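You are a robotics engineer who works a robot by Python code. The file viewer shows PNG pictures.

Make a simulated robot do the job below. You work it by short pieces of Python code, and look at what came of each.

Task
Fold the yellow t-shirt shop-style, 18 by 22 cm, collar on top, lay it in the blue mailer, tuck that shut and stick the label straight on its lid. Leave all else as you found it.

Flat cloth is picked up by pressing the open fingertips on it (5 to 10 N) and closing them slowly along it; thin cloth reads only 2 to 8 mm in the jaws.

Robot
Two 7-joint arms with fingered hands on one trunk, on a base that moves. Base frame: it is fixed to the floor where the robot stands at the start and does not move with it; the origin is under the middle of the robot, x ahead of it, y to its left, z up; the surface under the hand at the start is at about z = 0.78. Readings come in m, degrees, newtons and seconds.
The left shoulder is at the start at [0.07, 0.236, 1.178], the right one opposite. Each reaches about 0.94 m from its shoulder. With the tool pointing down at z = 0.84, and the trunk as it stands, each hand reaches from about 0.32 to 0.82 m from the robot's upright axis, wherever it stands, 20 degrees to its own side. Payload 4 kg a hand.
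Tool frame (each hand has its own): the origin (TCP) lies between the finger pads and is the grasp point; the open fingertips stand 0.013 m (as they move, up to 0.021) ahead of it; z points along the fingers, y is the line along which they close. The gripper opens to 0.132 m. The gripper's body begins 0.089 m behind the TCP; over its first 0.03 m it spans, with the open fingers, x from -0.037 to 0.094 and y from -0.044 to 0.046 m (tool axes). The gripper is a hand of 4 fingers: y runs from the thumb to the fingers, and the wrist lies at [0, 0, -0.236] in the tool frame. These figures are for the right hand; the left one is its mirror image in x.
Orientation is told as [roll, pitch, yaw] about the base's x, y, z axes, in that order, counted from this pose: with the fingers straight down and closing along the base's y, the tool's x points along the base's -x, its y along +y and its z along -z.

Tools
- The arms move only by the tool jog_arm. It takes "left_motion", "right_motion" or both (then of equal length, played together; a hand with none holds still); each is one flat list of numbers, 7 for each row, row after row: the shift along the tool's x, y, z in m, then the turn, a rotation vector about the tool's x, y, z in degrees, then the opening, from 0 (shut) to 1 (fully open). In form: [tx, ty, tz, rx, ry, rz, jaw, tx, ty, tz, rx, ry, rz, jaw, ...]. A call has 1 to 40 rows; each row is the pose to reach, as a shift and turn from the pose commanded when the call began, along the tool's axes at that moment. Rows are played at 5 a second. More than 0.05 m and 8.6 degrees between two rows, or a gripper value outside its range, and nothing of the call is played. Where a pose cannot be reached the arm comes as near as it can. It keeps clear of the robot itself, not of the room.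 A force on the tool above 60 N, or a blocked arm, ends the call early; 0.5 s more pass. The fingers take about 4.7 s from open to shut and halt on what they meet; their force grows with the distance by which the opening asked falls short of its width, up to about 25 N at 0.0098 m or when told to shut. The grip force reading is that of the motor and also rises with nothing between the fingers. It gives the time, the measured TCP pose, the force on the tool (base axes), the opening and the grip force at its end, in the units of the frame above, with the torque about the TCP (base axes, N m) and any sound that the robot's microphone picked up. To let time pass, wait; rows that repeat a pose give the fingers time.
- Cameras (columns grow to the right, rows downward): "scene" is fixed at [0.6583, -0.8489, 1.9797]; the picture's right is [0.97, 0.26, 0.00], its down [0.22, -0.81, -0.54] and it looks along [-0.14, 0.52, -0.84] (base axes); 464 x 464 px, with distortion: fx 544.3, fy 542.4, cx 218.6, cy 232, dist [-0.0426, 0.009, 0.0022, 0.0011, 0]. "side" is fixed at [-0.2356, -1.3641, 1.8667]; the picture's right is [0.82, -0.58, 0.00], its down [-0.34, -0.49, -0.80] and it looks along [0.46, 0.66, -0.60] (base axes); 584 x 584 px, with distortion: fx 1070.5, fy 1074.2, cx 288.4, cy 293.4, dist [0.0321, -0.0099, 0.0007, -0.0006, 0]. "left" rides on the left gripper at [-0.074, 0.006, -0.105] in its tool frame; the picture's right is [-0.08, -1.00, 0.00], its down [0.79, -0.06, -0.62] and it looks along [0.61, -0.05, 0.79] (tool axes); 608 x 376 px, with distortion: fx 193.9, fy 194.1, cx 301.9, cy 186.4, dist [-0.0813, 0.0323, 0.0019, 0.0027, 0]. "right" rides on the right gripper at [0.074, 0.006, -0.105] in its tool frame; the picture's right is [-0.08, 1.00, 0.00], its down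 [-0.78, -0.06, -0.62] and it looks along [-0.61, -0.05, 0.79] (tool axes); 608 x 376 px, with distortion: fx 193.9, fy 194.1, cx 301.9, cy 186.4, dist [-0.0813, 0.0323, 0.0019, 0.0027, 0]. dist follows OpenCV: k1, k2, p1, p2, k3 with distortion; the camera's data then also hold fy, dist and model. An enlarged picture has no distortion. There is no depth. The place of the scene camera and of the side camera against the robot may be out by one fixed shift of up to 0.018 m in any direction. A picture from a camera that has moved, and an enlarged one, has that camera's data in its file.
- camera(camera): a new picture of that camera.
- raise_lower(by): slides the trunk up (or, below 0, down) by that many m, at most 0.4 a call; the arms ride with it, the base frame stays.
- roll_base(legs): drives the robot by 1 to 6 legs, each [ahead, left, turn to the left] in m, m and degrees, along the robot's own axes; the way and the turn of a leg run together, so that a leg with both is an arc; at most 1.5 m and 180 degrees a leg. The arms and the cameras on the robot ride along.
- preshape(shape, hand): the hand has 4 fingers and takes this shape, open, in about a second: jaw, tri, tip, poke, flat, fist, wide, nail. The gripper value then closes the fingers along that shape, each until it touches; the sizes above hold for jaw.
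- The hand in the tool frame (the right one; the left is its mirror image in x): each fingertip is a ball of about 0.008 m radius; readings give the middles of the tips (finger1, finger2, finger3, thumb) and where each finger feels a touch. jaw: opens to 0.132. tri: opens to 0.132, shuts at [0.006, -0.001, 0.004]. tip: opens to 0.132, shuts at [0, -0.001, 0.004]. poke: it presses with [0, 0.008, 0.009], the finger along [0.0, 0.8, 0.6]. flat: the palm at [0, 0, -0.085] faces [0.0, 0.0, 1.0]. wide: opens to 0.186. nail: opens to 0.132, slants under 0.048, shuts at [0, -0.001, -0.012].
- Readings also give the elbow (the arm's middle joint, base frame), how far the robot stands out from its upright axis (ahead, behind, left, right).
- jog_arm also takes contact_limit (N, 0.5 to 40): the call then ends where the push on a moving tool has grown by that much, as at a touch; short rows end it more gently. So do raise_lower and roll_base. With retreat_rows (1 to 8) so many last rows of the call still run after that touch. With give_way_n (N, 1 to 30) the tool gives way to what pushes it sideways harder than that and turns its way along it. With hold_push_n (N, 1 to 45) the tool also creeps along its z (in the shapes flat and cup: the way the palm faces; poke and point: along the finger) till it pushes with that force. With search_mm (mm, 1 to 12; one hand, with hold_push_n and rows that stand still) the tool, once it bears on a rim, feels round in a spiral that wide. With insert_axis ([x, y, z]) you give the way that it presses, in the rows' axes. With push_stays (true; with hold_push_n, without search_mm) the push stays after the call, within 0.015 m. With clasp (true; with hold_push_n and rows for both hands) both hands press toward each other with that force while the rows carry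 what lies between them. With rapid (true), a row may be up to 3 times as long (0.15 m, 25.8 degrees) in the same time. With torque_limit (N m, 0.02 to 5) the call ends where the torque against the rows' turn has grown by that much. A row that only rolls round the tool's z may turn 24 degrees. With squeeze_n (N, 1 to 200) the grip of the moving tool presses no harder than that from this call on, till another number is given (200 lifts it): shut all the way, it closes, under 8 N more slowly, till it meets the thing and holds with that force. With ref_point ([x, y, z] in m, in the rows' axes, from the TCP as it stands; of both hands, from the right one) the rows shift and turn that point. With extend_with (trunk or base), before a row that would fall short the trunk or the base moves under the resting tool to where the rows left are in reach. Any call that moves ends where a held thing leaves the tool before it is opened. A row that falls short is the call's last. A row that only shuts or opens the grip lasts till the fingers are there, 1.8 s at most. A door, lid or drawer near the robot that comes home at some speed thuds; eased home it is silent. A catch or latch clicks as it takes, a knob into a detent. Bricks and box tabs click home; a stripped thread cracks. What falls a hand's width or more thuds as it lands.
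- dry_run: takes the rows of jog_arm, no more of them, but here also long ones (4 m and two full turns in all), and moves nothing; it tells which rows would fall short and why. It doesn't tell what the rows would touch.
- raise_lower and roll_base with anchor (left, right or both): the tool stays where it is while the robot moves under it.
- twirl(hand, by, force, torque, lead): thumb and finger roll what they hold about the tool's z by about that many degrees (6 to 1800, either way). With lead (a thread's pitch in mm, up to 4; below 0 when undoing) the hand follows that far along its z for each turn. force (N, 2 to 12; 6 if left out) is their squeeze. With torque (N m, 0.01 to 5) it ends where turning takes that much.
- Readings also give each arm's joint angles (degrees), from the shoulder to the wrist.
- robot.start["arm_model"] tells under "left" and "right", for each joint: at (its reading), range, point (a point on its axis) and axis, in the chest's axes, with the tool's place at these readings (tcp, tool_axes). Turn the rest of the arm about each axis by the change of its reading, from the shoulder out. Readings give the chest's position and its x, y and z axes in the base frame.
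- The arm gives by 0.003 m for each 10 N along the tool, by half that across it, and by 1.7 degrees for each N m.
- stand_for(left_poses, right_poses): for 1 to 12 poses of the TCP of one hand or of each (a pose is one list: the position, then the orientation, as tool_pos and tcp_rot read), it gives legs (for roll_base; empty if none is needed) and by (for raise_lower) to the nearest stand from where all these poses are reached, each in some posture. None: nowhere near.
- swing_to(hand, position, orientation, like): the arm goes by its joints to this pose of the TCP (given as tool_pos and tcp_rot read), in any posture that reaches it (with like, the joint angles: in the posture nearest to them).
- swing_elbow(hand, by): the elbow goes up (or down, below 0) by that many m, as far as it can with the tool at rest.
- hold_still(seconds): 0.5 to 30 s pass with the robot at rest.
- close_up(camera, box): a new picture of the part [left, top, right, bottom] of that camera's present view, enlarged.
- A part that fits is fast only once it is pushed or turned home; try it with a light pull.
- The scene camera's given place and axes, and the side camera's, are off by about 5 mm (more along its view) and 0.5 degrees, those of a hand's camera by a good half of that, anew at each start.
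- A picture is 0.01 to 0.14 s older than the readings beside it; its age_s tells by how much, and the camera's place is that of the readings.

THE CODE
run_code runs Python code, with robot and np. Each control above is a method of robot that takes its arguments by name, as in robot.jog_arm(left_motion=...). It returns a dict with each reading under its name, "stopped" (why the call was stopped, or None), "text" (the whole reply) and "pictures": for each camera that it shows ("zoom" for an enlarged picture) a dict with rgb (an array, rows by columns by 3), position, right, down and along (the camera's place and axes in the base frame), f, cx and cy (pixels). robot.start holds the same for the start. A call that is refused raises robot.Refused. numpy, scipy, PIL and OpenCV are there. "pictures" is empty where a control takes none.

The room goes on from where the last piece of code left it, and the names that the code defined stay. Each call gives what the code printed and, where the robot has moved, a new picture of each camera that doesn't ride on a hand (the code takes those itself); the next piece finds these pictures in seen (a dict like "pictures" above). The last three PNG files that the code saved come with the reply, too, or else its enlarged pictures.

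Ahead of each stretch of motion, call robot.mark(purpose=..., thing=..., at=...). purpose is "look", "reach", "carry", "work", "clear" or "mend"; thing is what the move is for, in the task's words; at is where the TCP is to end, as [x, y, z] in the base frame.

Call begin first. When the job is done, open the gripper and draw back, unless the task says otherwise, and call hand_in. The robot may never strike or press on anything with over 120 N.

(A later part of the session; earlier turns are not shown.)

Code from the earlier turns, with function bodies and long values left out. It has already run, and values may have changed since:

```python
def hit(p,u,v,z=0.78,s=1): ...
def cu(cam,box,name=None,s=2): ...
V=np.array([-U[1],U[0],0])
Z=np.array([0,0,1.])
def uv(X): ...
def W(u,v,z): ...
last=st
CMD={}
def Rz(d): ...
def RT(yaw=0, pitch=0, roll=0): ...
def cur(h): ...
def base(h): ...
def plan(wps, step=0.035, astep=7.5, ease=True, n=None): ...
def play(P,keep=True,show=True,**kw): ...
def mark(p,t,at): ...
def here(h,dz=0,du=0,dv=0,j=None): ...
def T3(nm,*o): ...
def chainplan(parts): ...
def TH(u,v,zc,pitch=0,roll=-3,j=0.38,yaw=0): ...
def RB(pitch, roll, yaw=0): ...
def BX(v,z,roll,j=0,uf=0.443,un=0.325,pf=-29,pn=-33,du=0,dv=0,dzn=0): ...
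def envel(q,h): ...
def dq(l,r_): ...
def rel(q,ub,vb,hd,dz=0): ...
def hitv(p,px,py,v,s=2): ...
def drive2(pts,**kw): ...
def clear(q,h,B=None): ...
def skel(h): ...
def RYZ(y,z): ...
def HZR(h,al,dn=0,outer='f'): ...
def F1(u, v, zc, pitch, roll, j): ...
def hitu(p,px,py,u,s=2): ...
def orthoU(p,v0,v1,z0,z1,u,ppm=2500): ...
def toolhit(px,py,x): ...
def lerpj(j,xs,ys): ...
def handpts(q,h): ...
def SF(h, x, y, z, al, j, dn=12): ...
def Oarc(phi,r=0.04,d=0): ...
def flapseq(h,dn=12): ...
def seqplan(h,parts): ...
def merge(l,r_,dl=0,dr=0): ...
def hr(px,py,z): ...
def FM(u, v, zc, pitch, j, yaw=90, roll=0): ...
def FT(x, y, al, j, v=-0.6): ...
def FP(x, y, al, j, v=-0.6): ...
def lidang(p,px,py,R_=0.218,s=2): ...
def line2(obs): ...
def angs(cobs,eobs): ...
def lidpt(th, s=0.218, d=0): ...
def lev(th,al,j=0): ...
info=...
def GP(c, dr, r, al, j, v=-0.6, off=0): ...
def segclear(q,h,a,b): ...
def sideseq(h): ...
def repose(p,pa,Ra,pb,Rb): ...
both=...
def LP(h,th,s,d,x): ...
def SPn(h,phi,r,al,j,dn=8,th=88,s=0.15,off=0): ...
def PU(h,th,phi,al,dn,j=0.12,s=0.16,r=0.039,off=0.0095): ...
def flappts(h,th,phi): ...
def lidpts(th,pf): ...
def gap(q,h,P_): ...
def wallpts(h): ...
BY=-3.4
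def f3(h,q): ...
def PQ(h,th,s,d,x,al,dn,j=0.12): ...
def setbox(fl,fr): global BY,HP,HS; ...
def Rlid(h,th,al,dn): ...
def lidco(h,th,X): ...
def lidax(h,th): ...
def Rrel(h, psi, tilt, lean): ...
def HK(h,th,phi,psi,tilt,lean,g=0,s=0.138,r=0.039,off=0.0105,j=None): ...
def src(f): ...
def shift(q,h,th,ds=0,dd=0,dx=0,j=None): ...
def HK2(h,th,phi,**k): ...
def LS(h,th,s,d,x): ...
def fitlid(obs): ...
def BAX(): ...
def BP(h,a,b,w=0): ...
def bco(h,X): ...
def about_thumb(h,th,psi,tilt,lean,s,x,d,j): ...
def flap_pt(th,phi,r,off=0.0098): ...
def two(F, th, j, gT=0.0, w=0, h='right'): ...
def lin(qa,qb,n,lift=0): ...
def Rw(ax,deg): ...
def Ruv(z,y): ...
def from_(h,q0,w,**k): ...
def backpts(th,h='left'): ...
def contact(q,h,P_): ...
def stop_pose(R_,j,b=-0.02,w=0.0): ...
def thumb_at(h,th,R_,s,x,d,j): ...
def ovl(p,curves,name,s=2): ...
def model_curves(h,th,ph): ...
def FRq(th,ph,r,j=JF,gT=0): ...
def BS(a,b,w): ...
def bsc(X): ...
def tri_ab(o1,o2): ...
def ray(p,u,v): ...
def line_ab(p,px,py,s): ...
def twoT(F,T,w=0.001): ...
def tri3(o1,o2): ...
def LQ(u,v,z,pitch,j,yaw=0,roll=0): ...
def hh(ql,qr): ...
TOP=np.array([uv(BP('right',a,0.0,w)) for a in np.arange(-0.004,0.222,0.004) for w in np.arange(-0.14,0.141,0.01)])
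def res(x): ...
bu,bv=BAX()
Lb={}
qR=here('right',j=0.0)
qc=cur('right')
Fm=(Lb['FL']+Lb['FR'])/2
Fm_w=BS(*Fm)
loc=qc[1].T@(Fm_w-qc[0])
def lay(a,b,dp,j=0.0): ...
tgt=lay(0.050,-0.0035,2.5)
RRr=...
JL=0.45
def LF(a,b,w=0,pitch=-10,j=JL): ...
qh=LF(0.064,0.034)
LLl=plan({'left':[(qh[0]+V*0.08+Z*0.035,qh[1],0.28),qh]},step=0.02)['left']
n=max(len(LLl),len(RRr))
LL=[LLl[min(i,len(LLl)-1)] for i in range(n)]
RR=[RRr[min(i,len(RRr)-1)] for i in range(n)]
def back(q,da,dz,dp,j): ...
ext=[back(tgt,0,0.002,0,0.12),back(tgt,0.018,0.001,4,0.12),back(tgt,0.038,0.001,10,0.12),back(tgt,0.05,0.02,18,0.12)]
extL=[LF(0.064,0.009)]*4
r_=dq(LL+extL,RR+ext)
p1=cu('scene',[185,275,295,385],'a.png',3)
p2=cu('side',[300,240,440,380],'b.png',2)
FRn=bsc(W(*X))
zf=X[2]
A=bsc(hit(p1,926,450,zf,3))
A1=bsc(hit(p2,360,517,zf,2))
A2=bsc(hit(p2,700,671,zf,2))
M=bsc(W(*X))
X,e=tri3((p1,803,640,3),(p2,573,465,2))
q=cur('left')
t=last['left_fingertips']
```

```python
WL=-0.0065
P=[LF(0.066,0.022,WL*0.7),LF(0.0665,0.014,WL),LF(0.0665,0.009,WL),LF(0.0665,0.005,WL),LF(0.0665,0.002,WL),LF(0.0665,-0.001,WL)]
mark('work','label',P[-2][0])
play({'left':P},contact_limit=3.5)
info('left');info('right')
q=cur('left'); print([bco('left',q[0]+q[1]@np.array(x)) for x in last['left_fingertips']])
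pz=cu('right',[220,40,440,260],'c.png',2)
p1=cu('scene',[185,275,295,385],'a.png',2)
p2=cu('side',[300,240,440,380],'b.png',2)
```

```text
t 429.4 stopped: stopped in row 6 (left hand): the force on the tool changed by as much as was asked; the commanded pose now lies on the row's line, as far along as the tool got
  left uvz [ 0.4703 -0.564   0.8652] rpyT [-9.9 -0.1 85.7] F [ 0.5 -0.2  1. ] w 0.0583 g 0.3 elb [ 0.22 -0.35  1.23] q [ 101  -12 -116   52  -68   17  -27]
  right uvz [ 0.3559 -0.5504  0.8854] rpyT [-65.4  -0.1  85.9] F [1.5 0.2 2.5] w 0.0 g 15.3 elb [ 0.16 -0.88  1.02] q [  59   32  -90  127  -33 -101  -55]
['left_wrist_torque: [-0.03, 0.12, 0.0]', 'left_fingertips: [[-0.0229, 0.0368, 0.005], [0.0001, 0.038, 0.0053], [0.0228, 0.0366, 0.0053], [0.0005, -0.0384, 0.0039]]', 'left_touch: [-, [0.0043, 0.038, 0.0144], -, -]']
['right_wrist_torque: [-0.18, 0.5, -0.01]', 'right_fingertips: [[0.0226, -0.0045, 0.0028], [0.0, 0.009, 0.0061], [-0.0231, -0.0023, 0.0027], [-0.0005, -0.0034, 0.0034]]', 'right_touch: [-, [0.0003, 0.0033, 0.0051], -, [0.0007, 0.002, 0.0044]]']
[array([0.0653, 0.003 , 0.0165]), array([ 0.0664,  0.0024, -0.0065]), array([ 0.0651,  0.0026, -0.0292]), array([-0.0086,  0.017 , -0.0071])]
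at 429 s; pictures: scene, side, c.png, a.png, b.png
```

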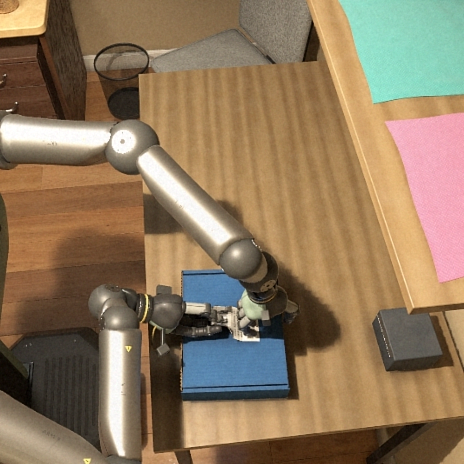

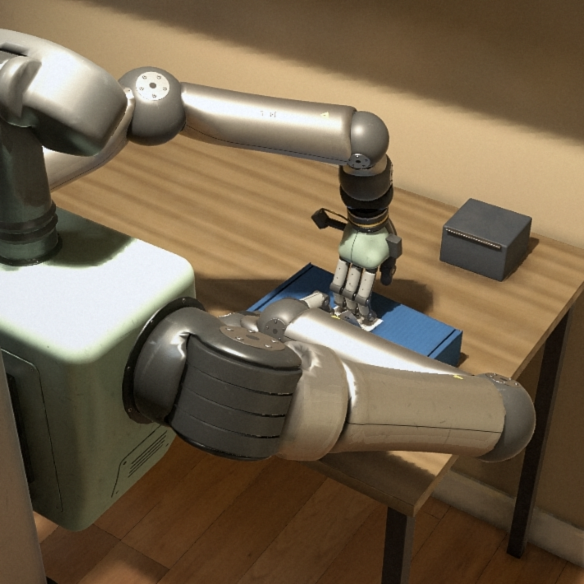

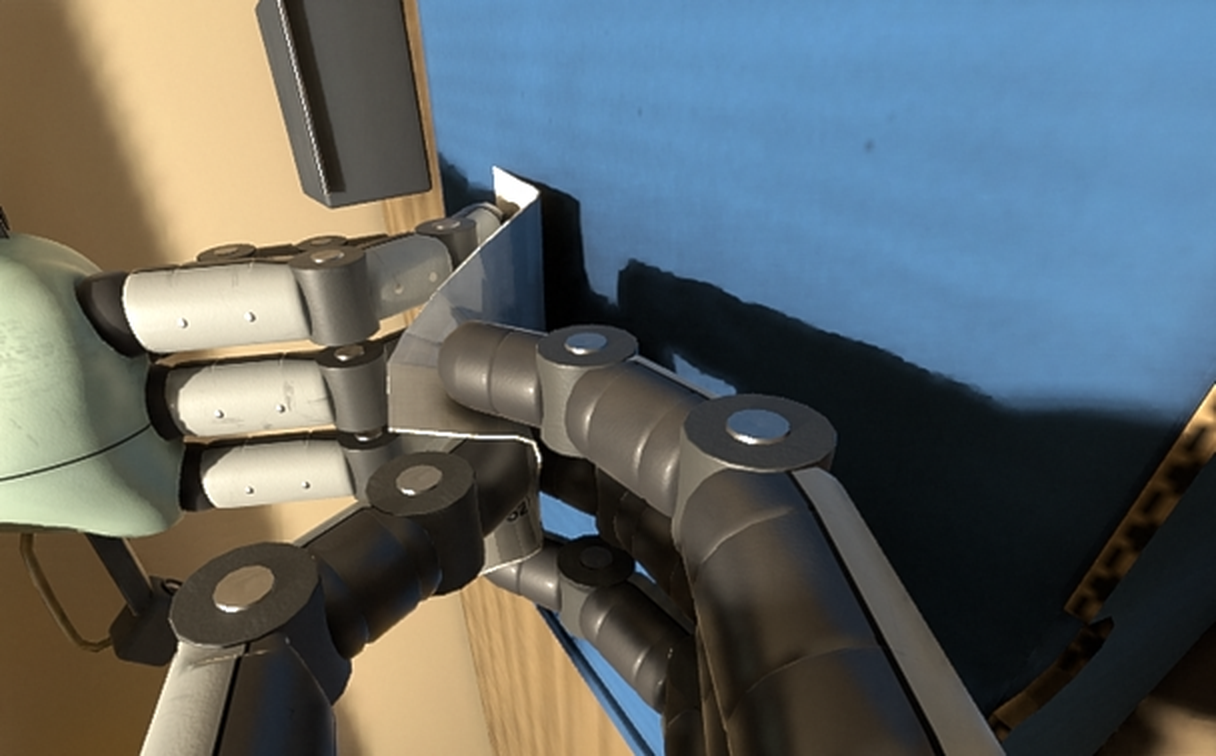

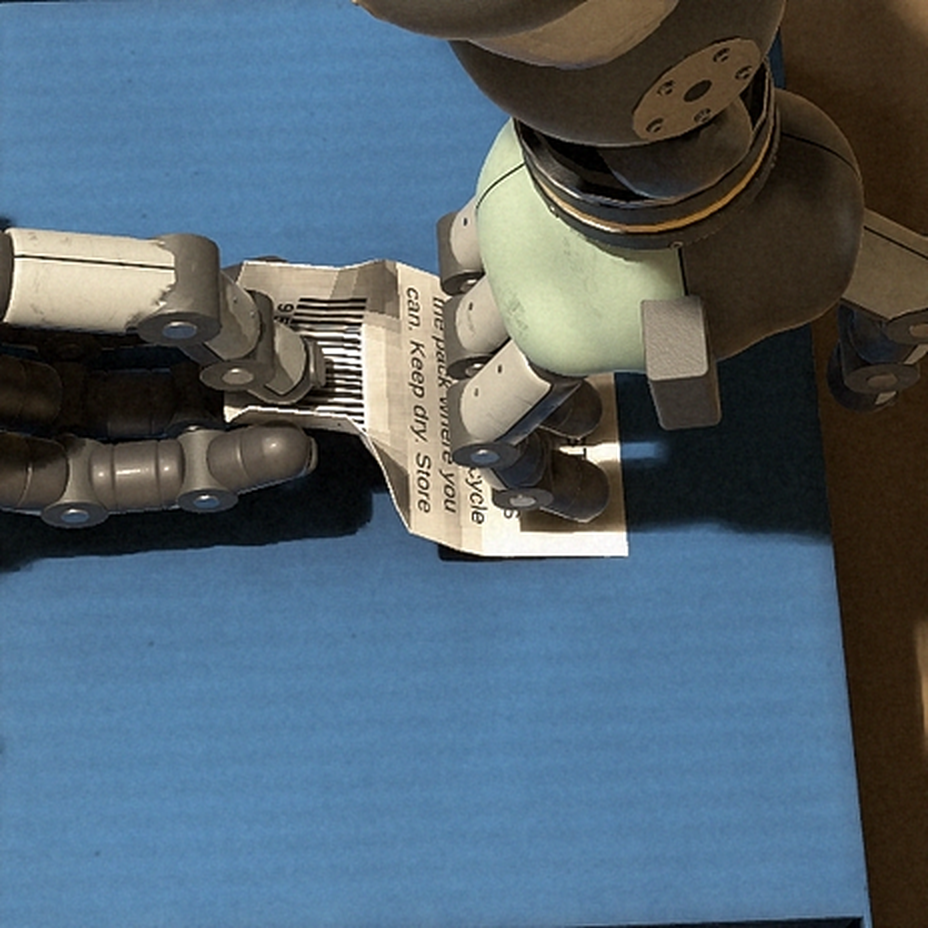

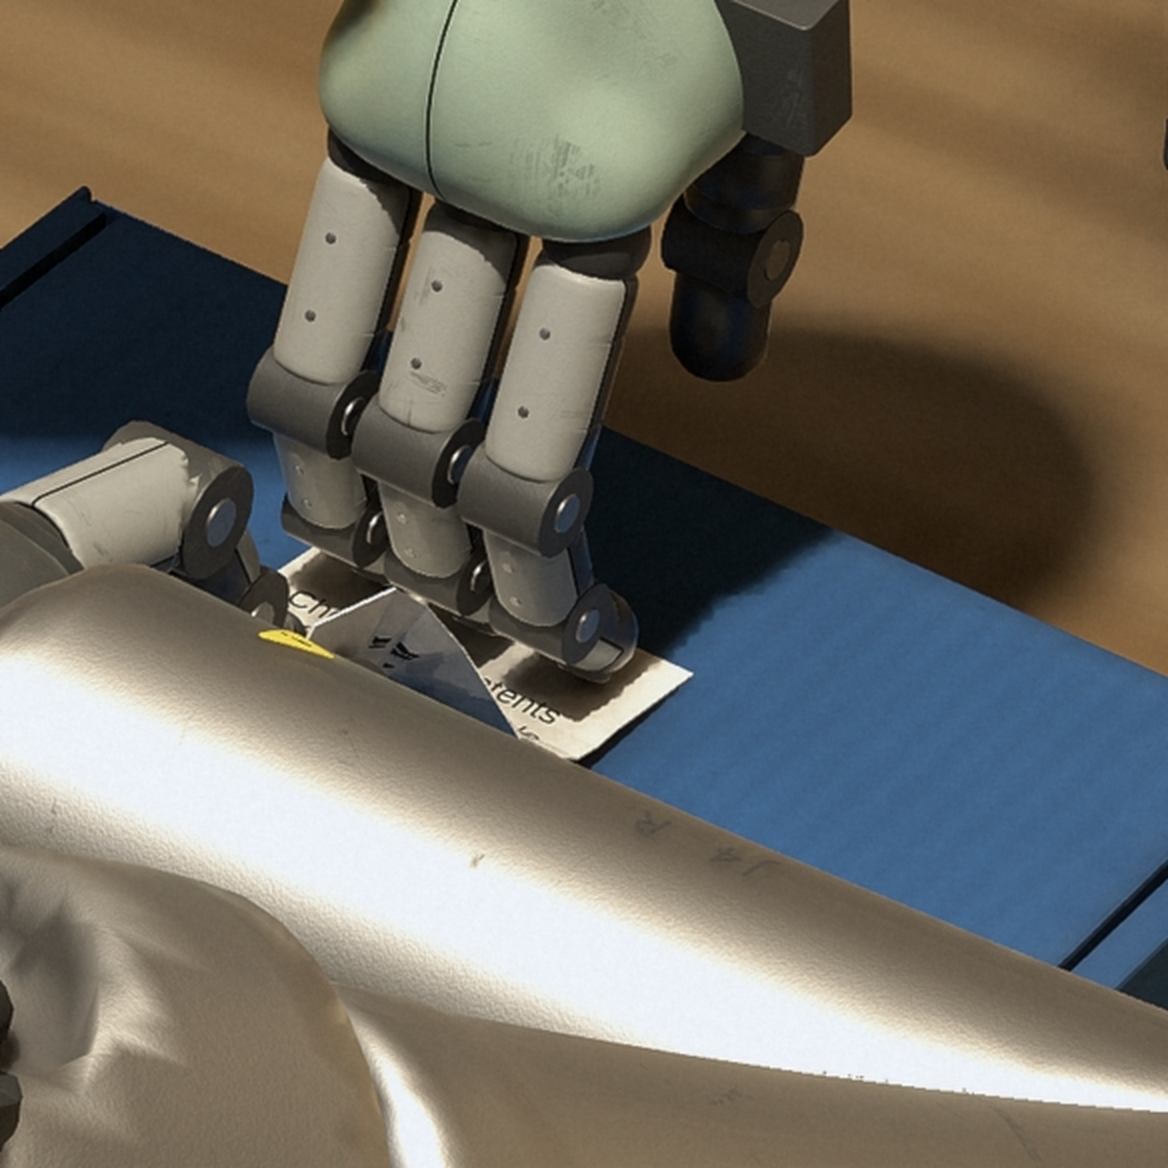

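```python
zf=0.8487
A=bsc(hit(p1,628,556,zf,2));B=bsc(hit(p1,614,378,zf,2));C=bsc(hit(p1,520,557,zf,2)); print(A,B,C,'far edge yaw',np.degrees(np.arctan2(B[0]-A[0],B[2]-A[2])),'side',np.degrees(np.arctan2(-(C-A)[2],(C-A)[0])))
print('CMD' ,CMD.keys(), bco('left',base('left')[0]), bco('left',cur('left')[0]))
```

```text
[ 0.0503 -0.0023 -0.0373] [ 0.0505 -0.0023  0.0121] [ 0.0782 -0.0023 -0.0367] far edge yaw 0.19033568154288824 side -1.247795780707144
CMD dict_keys(['right']) [ 0.0299  0.0142 -0.0065] [ 0.0299  0.0142 -0.0065]
at 429 s; pictures: none, as the robot has not moved
```

```python
qR=here('right',j=0.0); qL=here('left')
qL2=(qL[0]-Z*0.002,qL[1],JL)
RR=[qR,back(qR,0,0.0015,0,0.12)]
LL=[(qL[0]-Z*0.0015,qL[1],JL),qL2]
out=from_('right',RR[-1],[back(qR,0.018,0.001,4,0.13),back(qR,0.040,0.001,10,0.15),(back(qR,0.055,0.022,20,0.2)[0]-bv*0.03,back(qR,0,0,20,0)[1],0.2),(W(0.30,-0.70,0.95),Rz(BY)@RT(90,-35,0),0.35)],step=0.02)
print(len(out),[gap(q,'right',TOP)+0.003 for q in out])
r_=dq(LL+[qL2]*len(out),RR+out); print(r_)
if r_=='ok':
    mark('clear','label',out[-1][0])
    play({'left':LL,'right':RR},show=False)
    print(last['right_fingertips'],last['left_contact_force'])
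    play({'right':out})
    info('left')
    p1=cu('scene',[185,275,295,385],'a.png',2)
    p2=cu('side',[290,240,440,390],'b.png',2)
    both()
```

```text
13 [0.005, 0.006, 0.008, 0.018, 0.03, 0.037000000000000005, 0.044000000000000004, 0.05, 0.056, 0.062, 0.066, 0.069, 0.07100000000000001]
right hand would fall short: row 13, 14, 15 (row 13: joint 4, 6 at its end (1 is at the shoulder); short by 0.01 m and 1.0 degrees
at 429 s; pictures: scene, side
```

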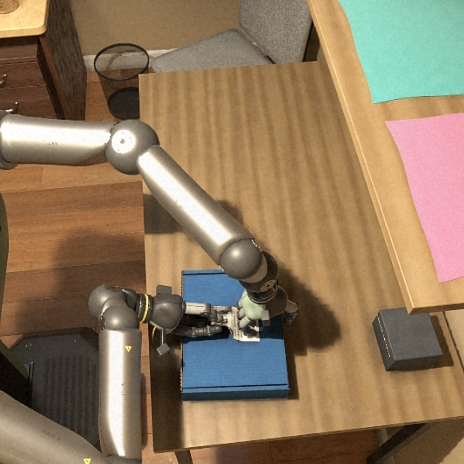

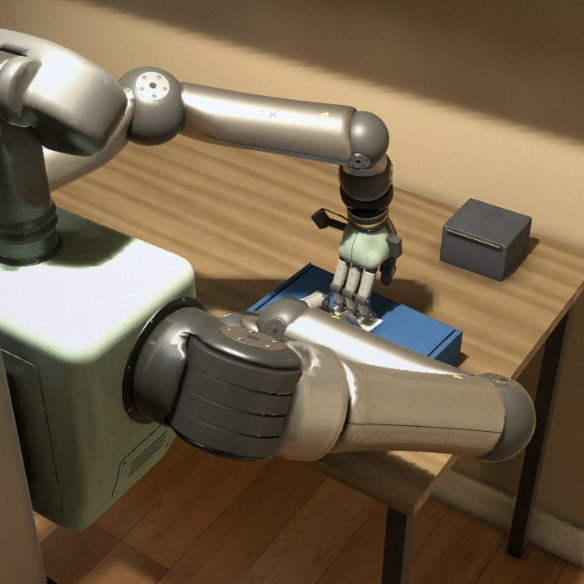

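```python
for endp in [(W(0.36,-0.86,0.97),Rz(BY)@RT(80,-28,0),0.5),(W(0.38,-0.88,0.97),Rz(BY)@RT(70,-30,0),0.5),(W(0.40,-0.86,0.97),Rz(BY)@RT(90,-25,0),0.5)]:
    out=from_('right',RR[-1],[back(qR,0.018,0.0015,4,0.13),back(qR,0.040,0.002,10,0.15),(back(qR,0.048,0.022,20,0.2)[0]-bv*0.035,back(qR,0,0,20,0)[1],0.2),(W(0.33,-0.70,0.945),Rz(BY)@RT(88,-34,0),0.33),endp],step=0.025)
    r_=dq(LL+[qL2]*len(out),RR+out); print(len(out),r_)
    if r_=='ok': break
print([round(gap(q,'right',TOP)+0.003,3) for q in out]); print([np.round(bco('right',q[0]),3) for q in out[:6]])
if r_=='ok':
    mark('clear','label',out[-1][0])
    play({'left':LL,'right':RR},show=False)
    print(last['right_fingertips'],last['left_contact_force'])
    play({'right':out})
    info('left')
    p1=cu('scene',[185,275,295,385],'a.png',2)
    p2=cu('side',[290,240,440,390],'b.png',2)
    both()
```

```text
17 right hand would fall short: row 11, 12, 13, 14, 15, 16, 17, 18, 19 (row 11: joint 6 at its end (1 is at the shoulder); short by 0.006 m and 1.0 degre
18 right hand would fall short: row 11, 12, 13, 14, 15, 16, 17, 18, 19, 20 (row 11: joint 6 at its end (1 is at the shoulder); short by 0.008 m and 1.0 d
18 right hand would fall short: row 12, 13, 14, 15, 16, 17, 18, 19, 20 (row 12: joint 6 at its end (1 is at the shoulder); short by 0.019 m and 2.0 degre
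[0.005, 0.007, 0.014, 0.028, 0.037, 0.044, 0.052, 0.058, 0.064, 0.069, 0.074, 0.083, 0.095, 0.11, 0.126, 0.143, 0.156, 0.163]
[array([0.156, 0.036, 0.003]), array([0.176, 0.036, 0.003]), array([ 0.191,  0.039, -0.002]), array([ 0.195,  0.053, -0.026]), array([ 0.193,  0.063, -0.047]), array([ 0.188,  0.071, -0.068])]
at 429 s; pictures: scene, side
```

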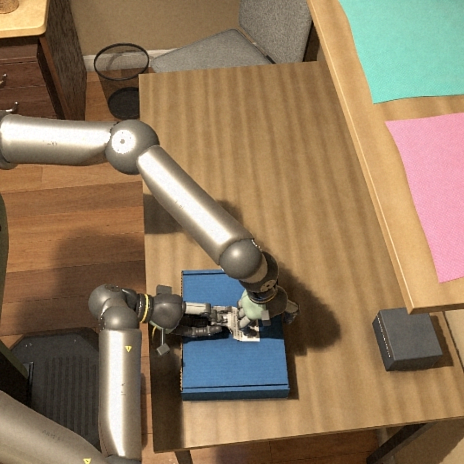

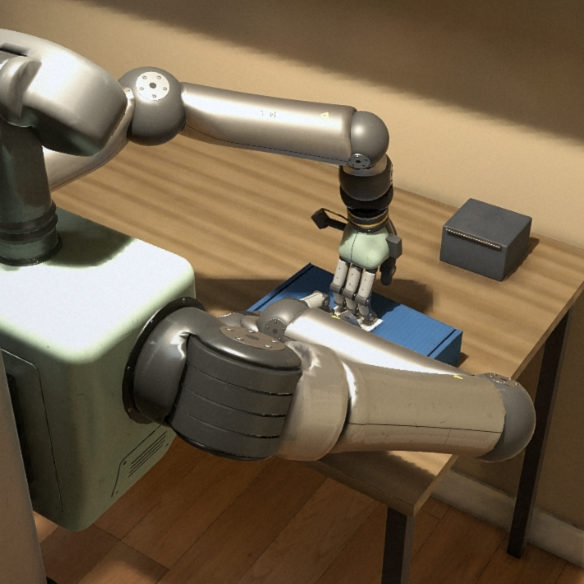

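```python
ok=False
for yw,pt,endp in [(105,-50,(W(0.38,-0.82,0.97),Rz(BY)@RT(125,-50,0),0.5)),(110,-55,(W(0.40,-0.82,0.97),Rz(BY)@RT(130,-55,0),0.5)),(100,-55,(W(0.44,-0.82,0.97),Rz(BY)@RT(115,-55,0),0.5))]:
    out=from_('right',RR[-1],[back(qR,0.018,0.0015,4,0.13),back(qR,0.040,0.002,9,0.15),(back(qR,0.047,0.018,12,0.2)[0]-bv*0.035,Rw(Z,4)@back(qR,0,0,13,0)[1],0.2),(W(0.335,-0.69,0.94),Rz(BY)@RT(yw,pt,0),0.33),endp],step=0.025)
    r_=dq(LL+[qL2]*len(out),RR+out); print(len(out),r_)
    if r_=='ok': ok=True; break
print([round(gap(q,'right',TOP)+0.003,3) for q in out]); print([np.round(bco('right',q[0]),3) for q in out[:6]])
if ok:
    mark('clear','label',out[-1][0])
    play({'left':LL,'right':RR},show=False)
    print(last['right_fingertips'],last['left_contact_force'])
    play({'right':out})
    info('left')
    p1=cu('scene',[185,275,295,385],'a.png',2)
    p2=cu('side',[290,240,440,390],'b.png',2)
    both()
```

```text
16 right hand would fall short: row 13, 14, 15, 16, 17, 18 (row 13: joint 4, 7 at its end (1 is at the shoulder); short by 0.019 m and 3.0 degrees
16 right hand would fall short: row 11, 12, 13, 14, 15, 16, 17, 18 (row 11: the arm would meet the robot's body; short by 0.024 m and 4.0 degrees
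17 right hand would fall short: row 10, 11, 12, 13, 14, 15, 16, 17, 18, 19 (row 10: the arm would meet the robot's body; short by 0.012 m and 1.0 degrees
[0.005, 0.007, 0.012, 0.024, 0.031, 0.037, 0.042, 0.047, 0.051, 0.055, 0.062, 0.073, 0.086, 0.1, 0.115, 0.127, 0.133]
[array([0.156, 0.036, 0.003]), array([0.177, 0.036, 0.003]), array([ 0.191,  0.039, -0.003]), array([ 0.194,  0.051, -0.029]), array([ 0.191,  0.06 , -0.051]), array([ 0.185,  0.068, -0.073])]
at 429 s; pictures: scene, side
```

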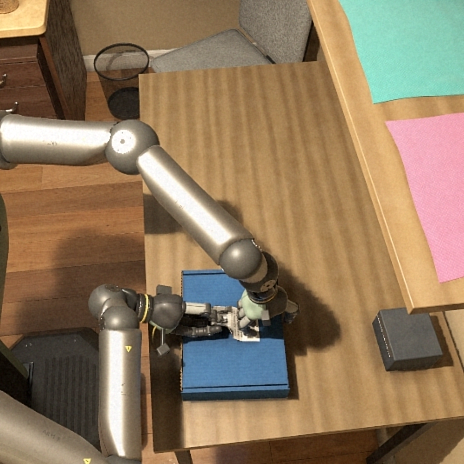

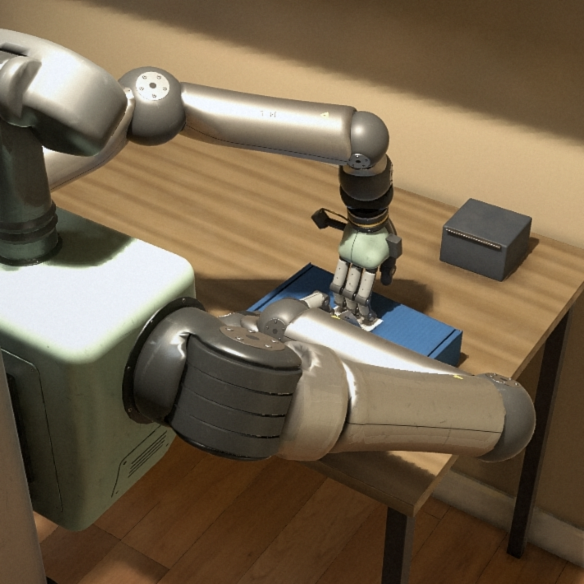

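```python
ok=False
for mid,endp in [((0.385,-0.70,0.94,98,-55),(0.48,-0.81,0.97,108,-52)),((0.40,-0.70,0.94,100,-55),(0.52,-0.81,0.97,108,-52)),((0.40,-0.71,0.94,105,-48),(0.50,-0.81,0.97,115,-45))]:
    mk=lambda m,j:(W(*m[:3]),Rz(BY)@RT(m[3],m[4],0),j)
    out=from_('right',RR[-1],[back(qR,0.018,0.0015,4,0.13),back(qR,0.040,0.002,9,0.15),(back(qR,0.043,0.02,12,0.2)[0]-bv*0.045,Rw(Z,3)@back(qR,0,0,12,0)[1],0.2),mk(mid,0.33),mk(endp,0.5)],step=0.025)
    r_=dq(LL+[qL2]*len(out),RR+out); h_=[hh(qL2,q) for q in out]; print(len(out),r_,min(h_))
    if r_=='ok' and min(h_)>0.04: ok=True; break
print([round(gap(q,'right',TOP)+0.003,3) for q in out]); print([np.round(bco('right',q[0]),3) for q in out[:9]],h_)
if ok:
    mark('clear','label',out[-1][0])
    play({'left':LL,'right':RR},show=False)
    print(last['right_fingertips'],last['left_contact_force'])
    play({'right':out})
    info('left')
    p1=cu('scene',[185,275,295,385],'a.png',2)
    p2=cu('side',[290,240,440,390],'b.png',2)
    both()
```

```text
17 ok 0.032
18 ok 0.032
18 right hand would fall short: row 16, 17, 18, 19, 20 (row 16: the arm would meet the robot's body; short by 0.024 m and 2.0 degrees 0.032
[0.005, 0.007, 0.011, 0.021, 0.029, 0.034, 0.038, 0.042, 0.046, 0.049, 0.053, 0.059, 0.068, 0.079, 0.093, 0.107, 0.118, 0.124]
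[array([0.156, 0.036, 0.003]), array([0.177, 0.036, 0.003]), array([ 0.189,  0.038, -0.002]), array([ 0.19 ,  0.049, -0.028]), array([ 0.188,  0.057, -0.051]), array([ 0.18 ,  0.063, -0.069]), array([ 0.166,  0.069, -0.087]), array([ 0.149,  0.074, -0.104]), array([ 0.129,  0.079, -0.12 ])] [0.032, 0.051, 0.061, 0.062, 0.064, 0.065, 0.065, 0.068, 0.07, 0.067, 0.069, 0.079, 0.091, 0.099, 0.109, 0.121, 0.129, 0.133]
at 429 s; pictures: scene, side
```

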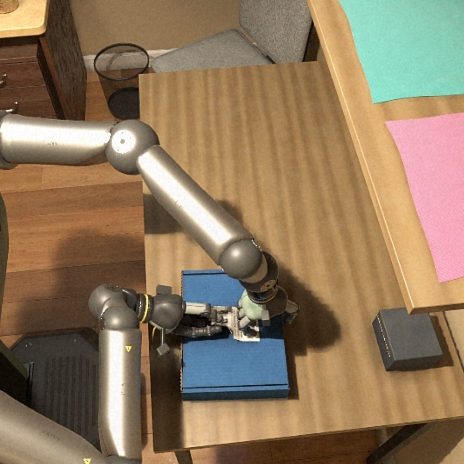

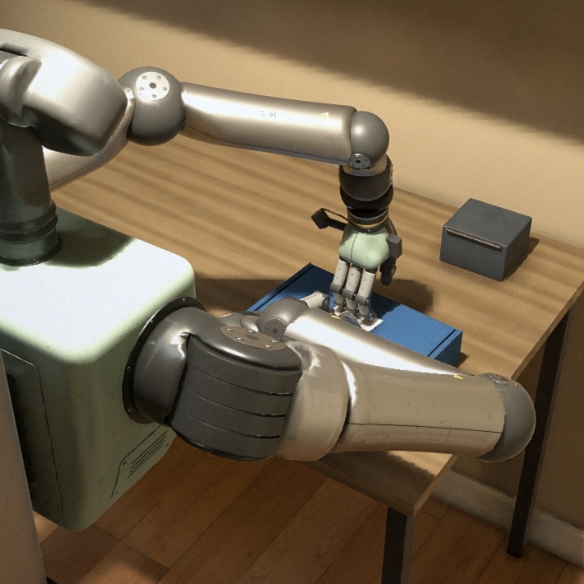

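```python
mid,endp=(0.385,-0.70,0.94,98,-55),(0.48,-0.81,0.97,108,-52)
first=[back(qR,0.008,0.0015,2,0.125),back(qR,0.02,0.002,4.5,0.135),back(qR,0.032,0.002,7,0.145),back(qR,0.041,0.002,9,0.15)]
out=from_('right',first[-1],[(back(qR,0.043,0.02,12,0.2)[0]-bv*0.045,Rw(Z,3)@back(qR,0,0,12,0)[1],0.2),mk(mid,0.33),mk(endp,0.5)],step=0.025)
r_=dq(LL+[qL2]*(len(out)+4),RR+first+out); print(r_)
if r_=='ok':
    mark('clear','label',first[-1][0])
    play({'left':LL,'right':RR},show=False)
    print(last['right_fingertips'],last['left_contact_force'])
    play({'right':first})
    info('left'); info('right')
    p1=cu('scene',[175,275,295,385],'a.png',2)
    pz=cu('right',[200,20,460,280],'c.png',2)
```

```text
ok
[[0.0231, -0.0031, 0.0025], [0.0006, 0.0095, 0.0071], [-0.0231, -0.0009, 0.0016], [0.0002, -0.0062, 0.0035]] [0.0, -0.1, 2.1]
t 431.7 stopped: None
  left uvz [ 0.4694 -0.564   0.8637] rpyT [-9.8  0.  85.6] F [-0.8  0.1  2.6] w 0.0589 g 0.0 elb [ 0.22 -0.35  1.23] q [ 101  -12 -117   52  -68   17  -28]
  right uvz [ 0.315  -0.5471  0.8872] rpyT [-56.5   0.   86. ] F [1.  0.1 2.7] w 0.0208 g 0.1 elb [ 0.11 -0.88  0.96] q [  44   32  -75  133  -22 -104  -78]
['left_wrist_torque: [-0.16, 0.19, -0.03]', 'left_fingertips: [[-0.0229, 0.0368, 0.005], [0.0001, 0.038, 0.0053], [0.0225, 0.0392, 0.0048], [0.0005, -0.0384, 0.0039]]', 'left_touch: [-, -, [0.0255, 0.0392, 0.0142], -]']
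['right_wrist_torque: [-0.17, 0.46, 0.01]', 'right_fingertips: [[0.0229, 0.0177, 0.0048], [-0.0003, 0.0187, 0.0056], [-0.0239, 0.0175, 0.005], [-0.0001, -0.0198, 0.0033]]', 'right_touch: [-, [0.0002, 0.0122, 0.0054], -, -]']
at 432 s; pictures: scene, side, a.png, c.png
```

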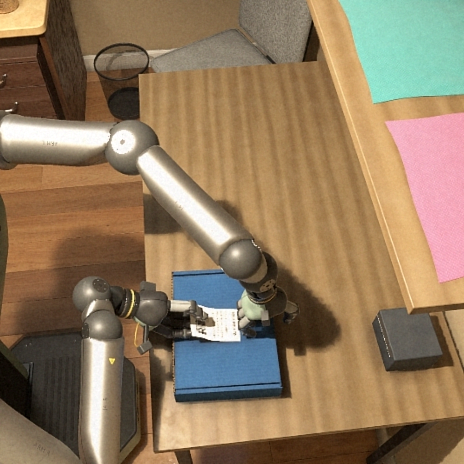

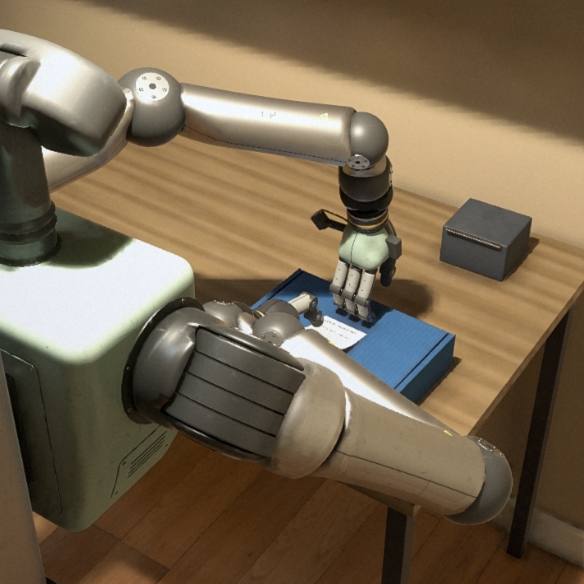

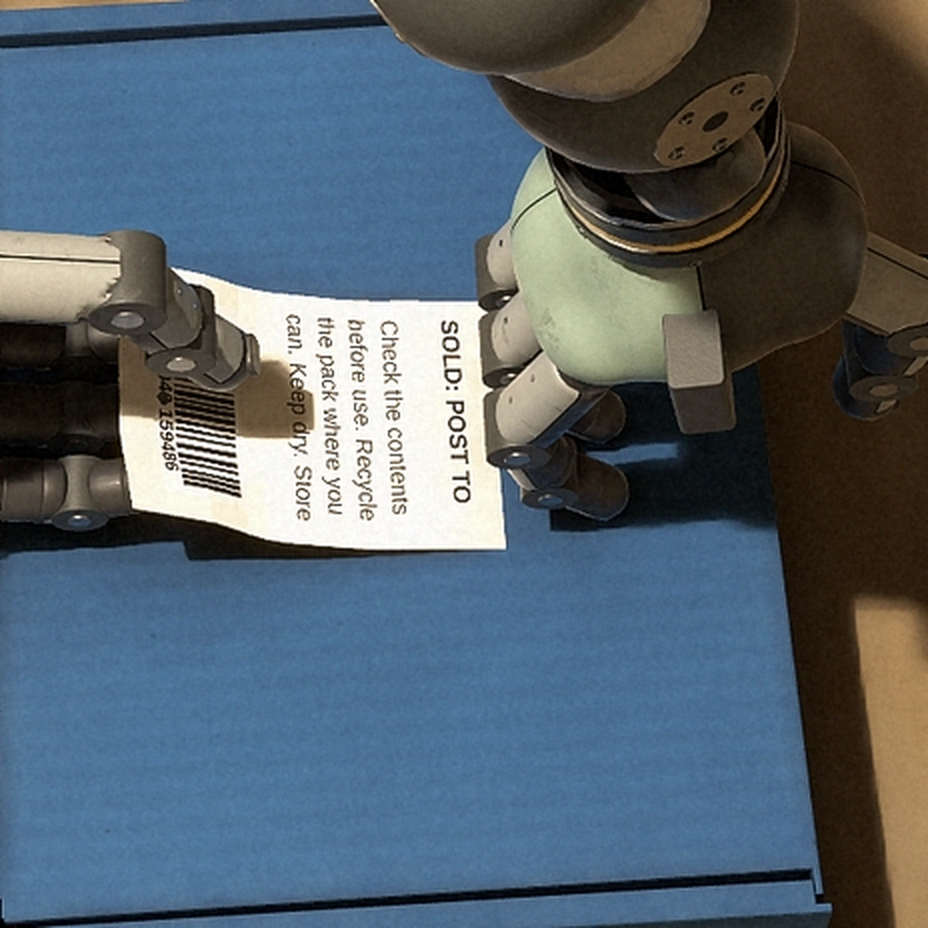

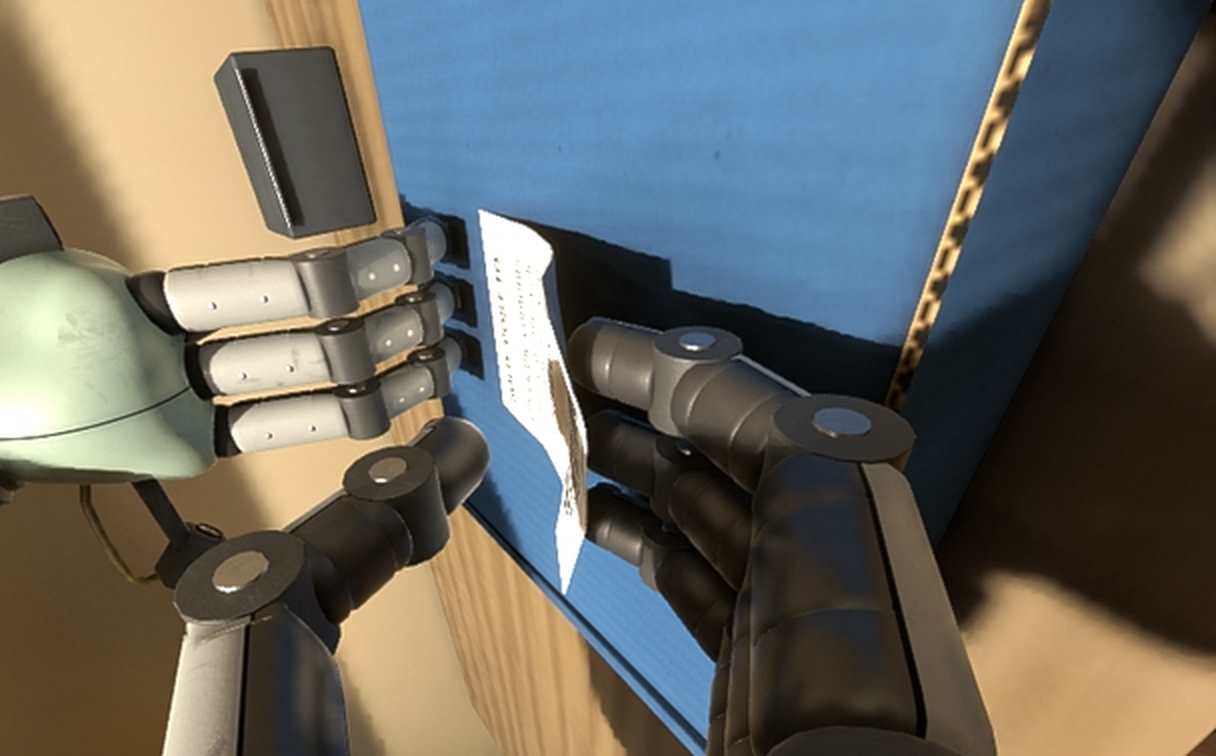

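```python
p1=cu('scene',[160,255,310,410],'a.png',3)
p2=cu('side',[270,250,470,430],'b.png',2)
pz=cu('right',[280,90,380,240],'c.png',2)
both()
```

```text
at 432 s; pictures: b.png, c.png, h.png
```

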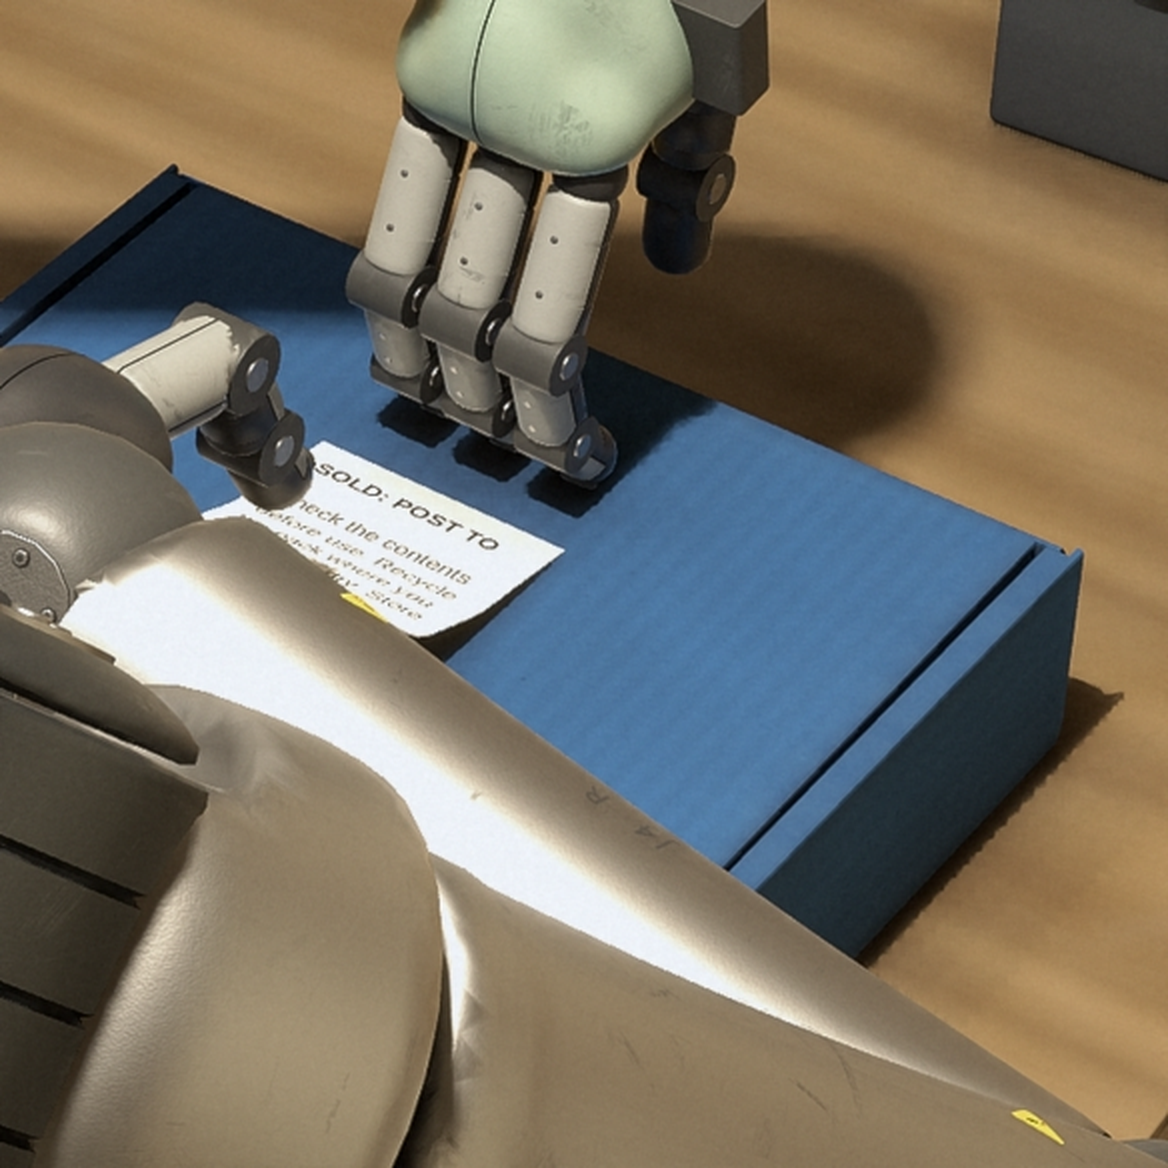

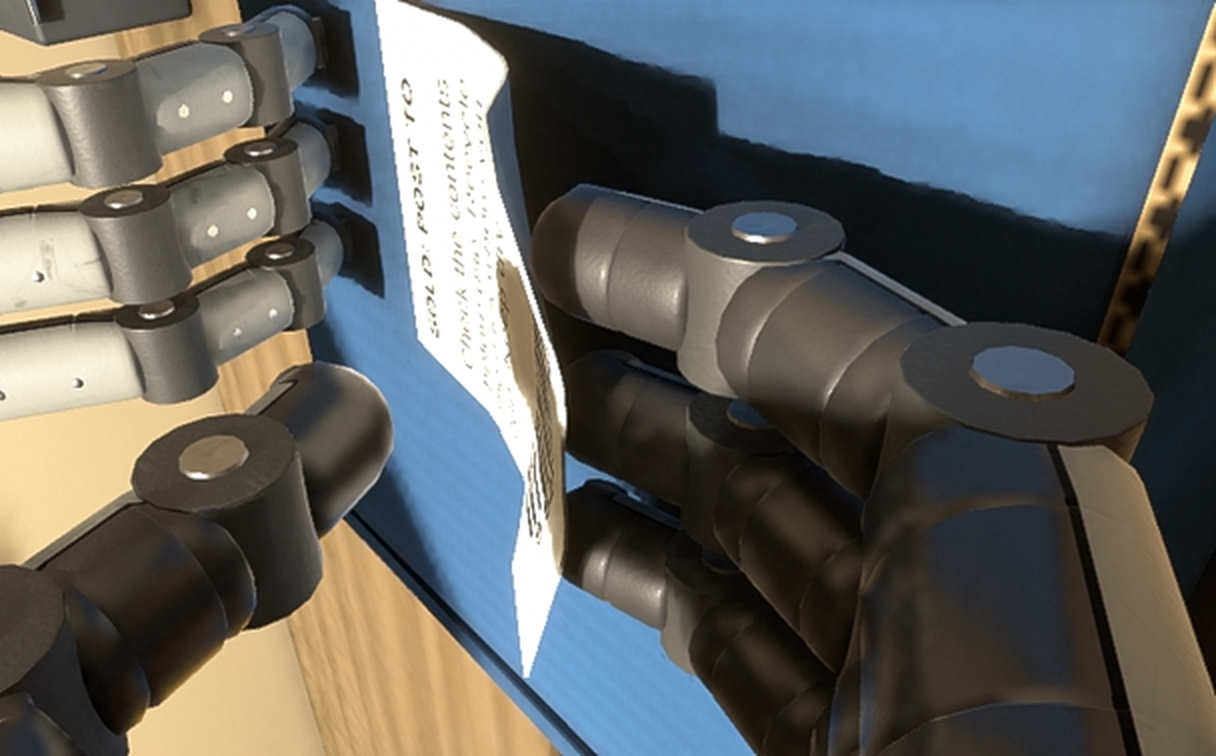

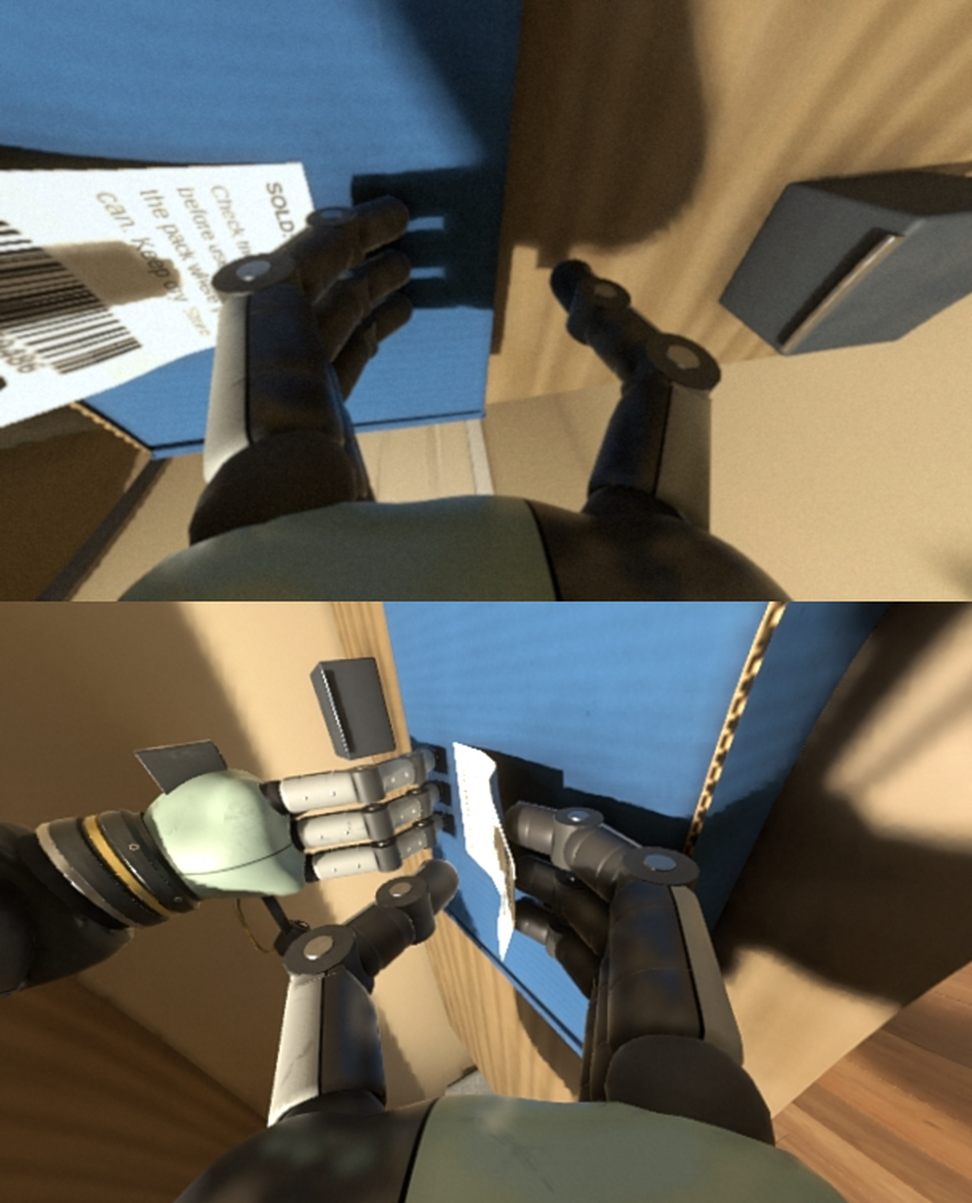

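```python
p1=cu('scene',[160,255,310,410],'a.png',3)
pn=cu('scene',[178,298,218,342],'b.png',2)
pk_=cu('left',[0,90,140,280],'c.png',2)
```

```text
at 432 s; pictures: a.png, b.png, c.png
```

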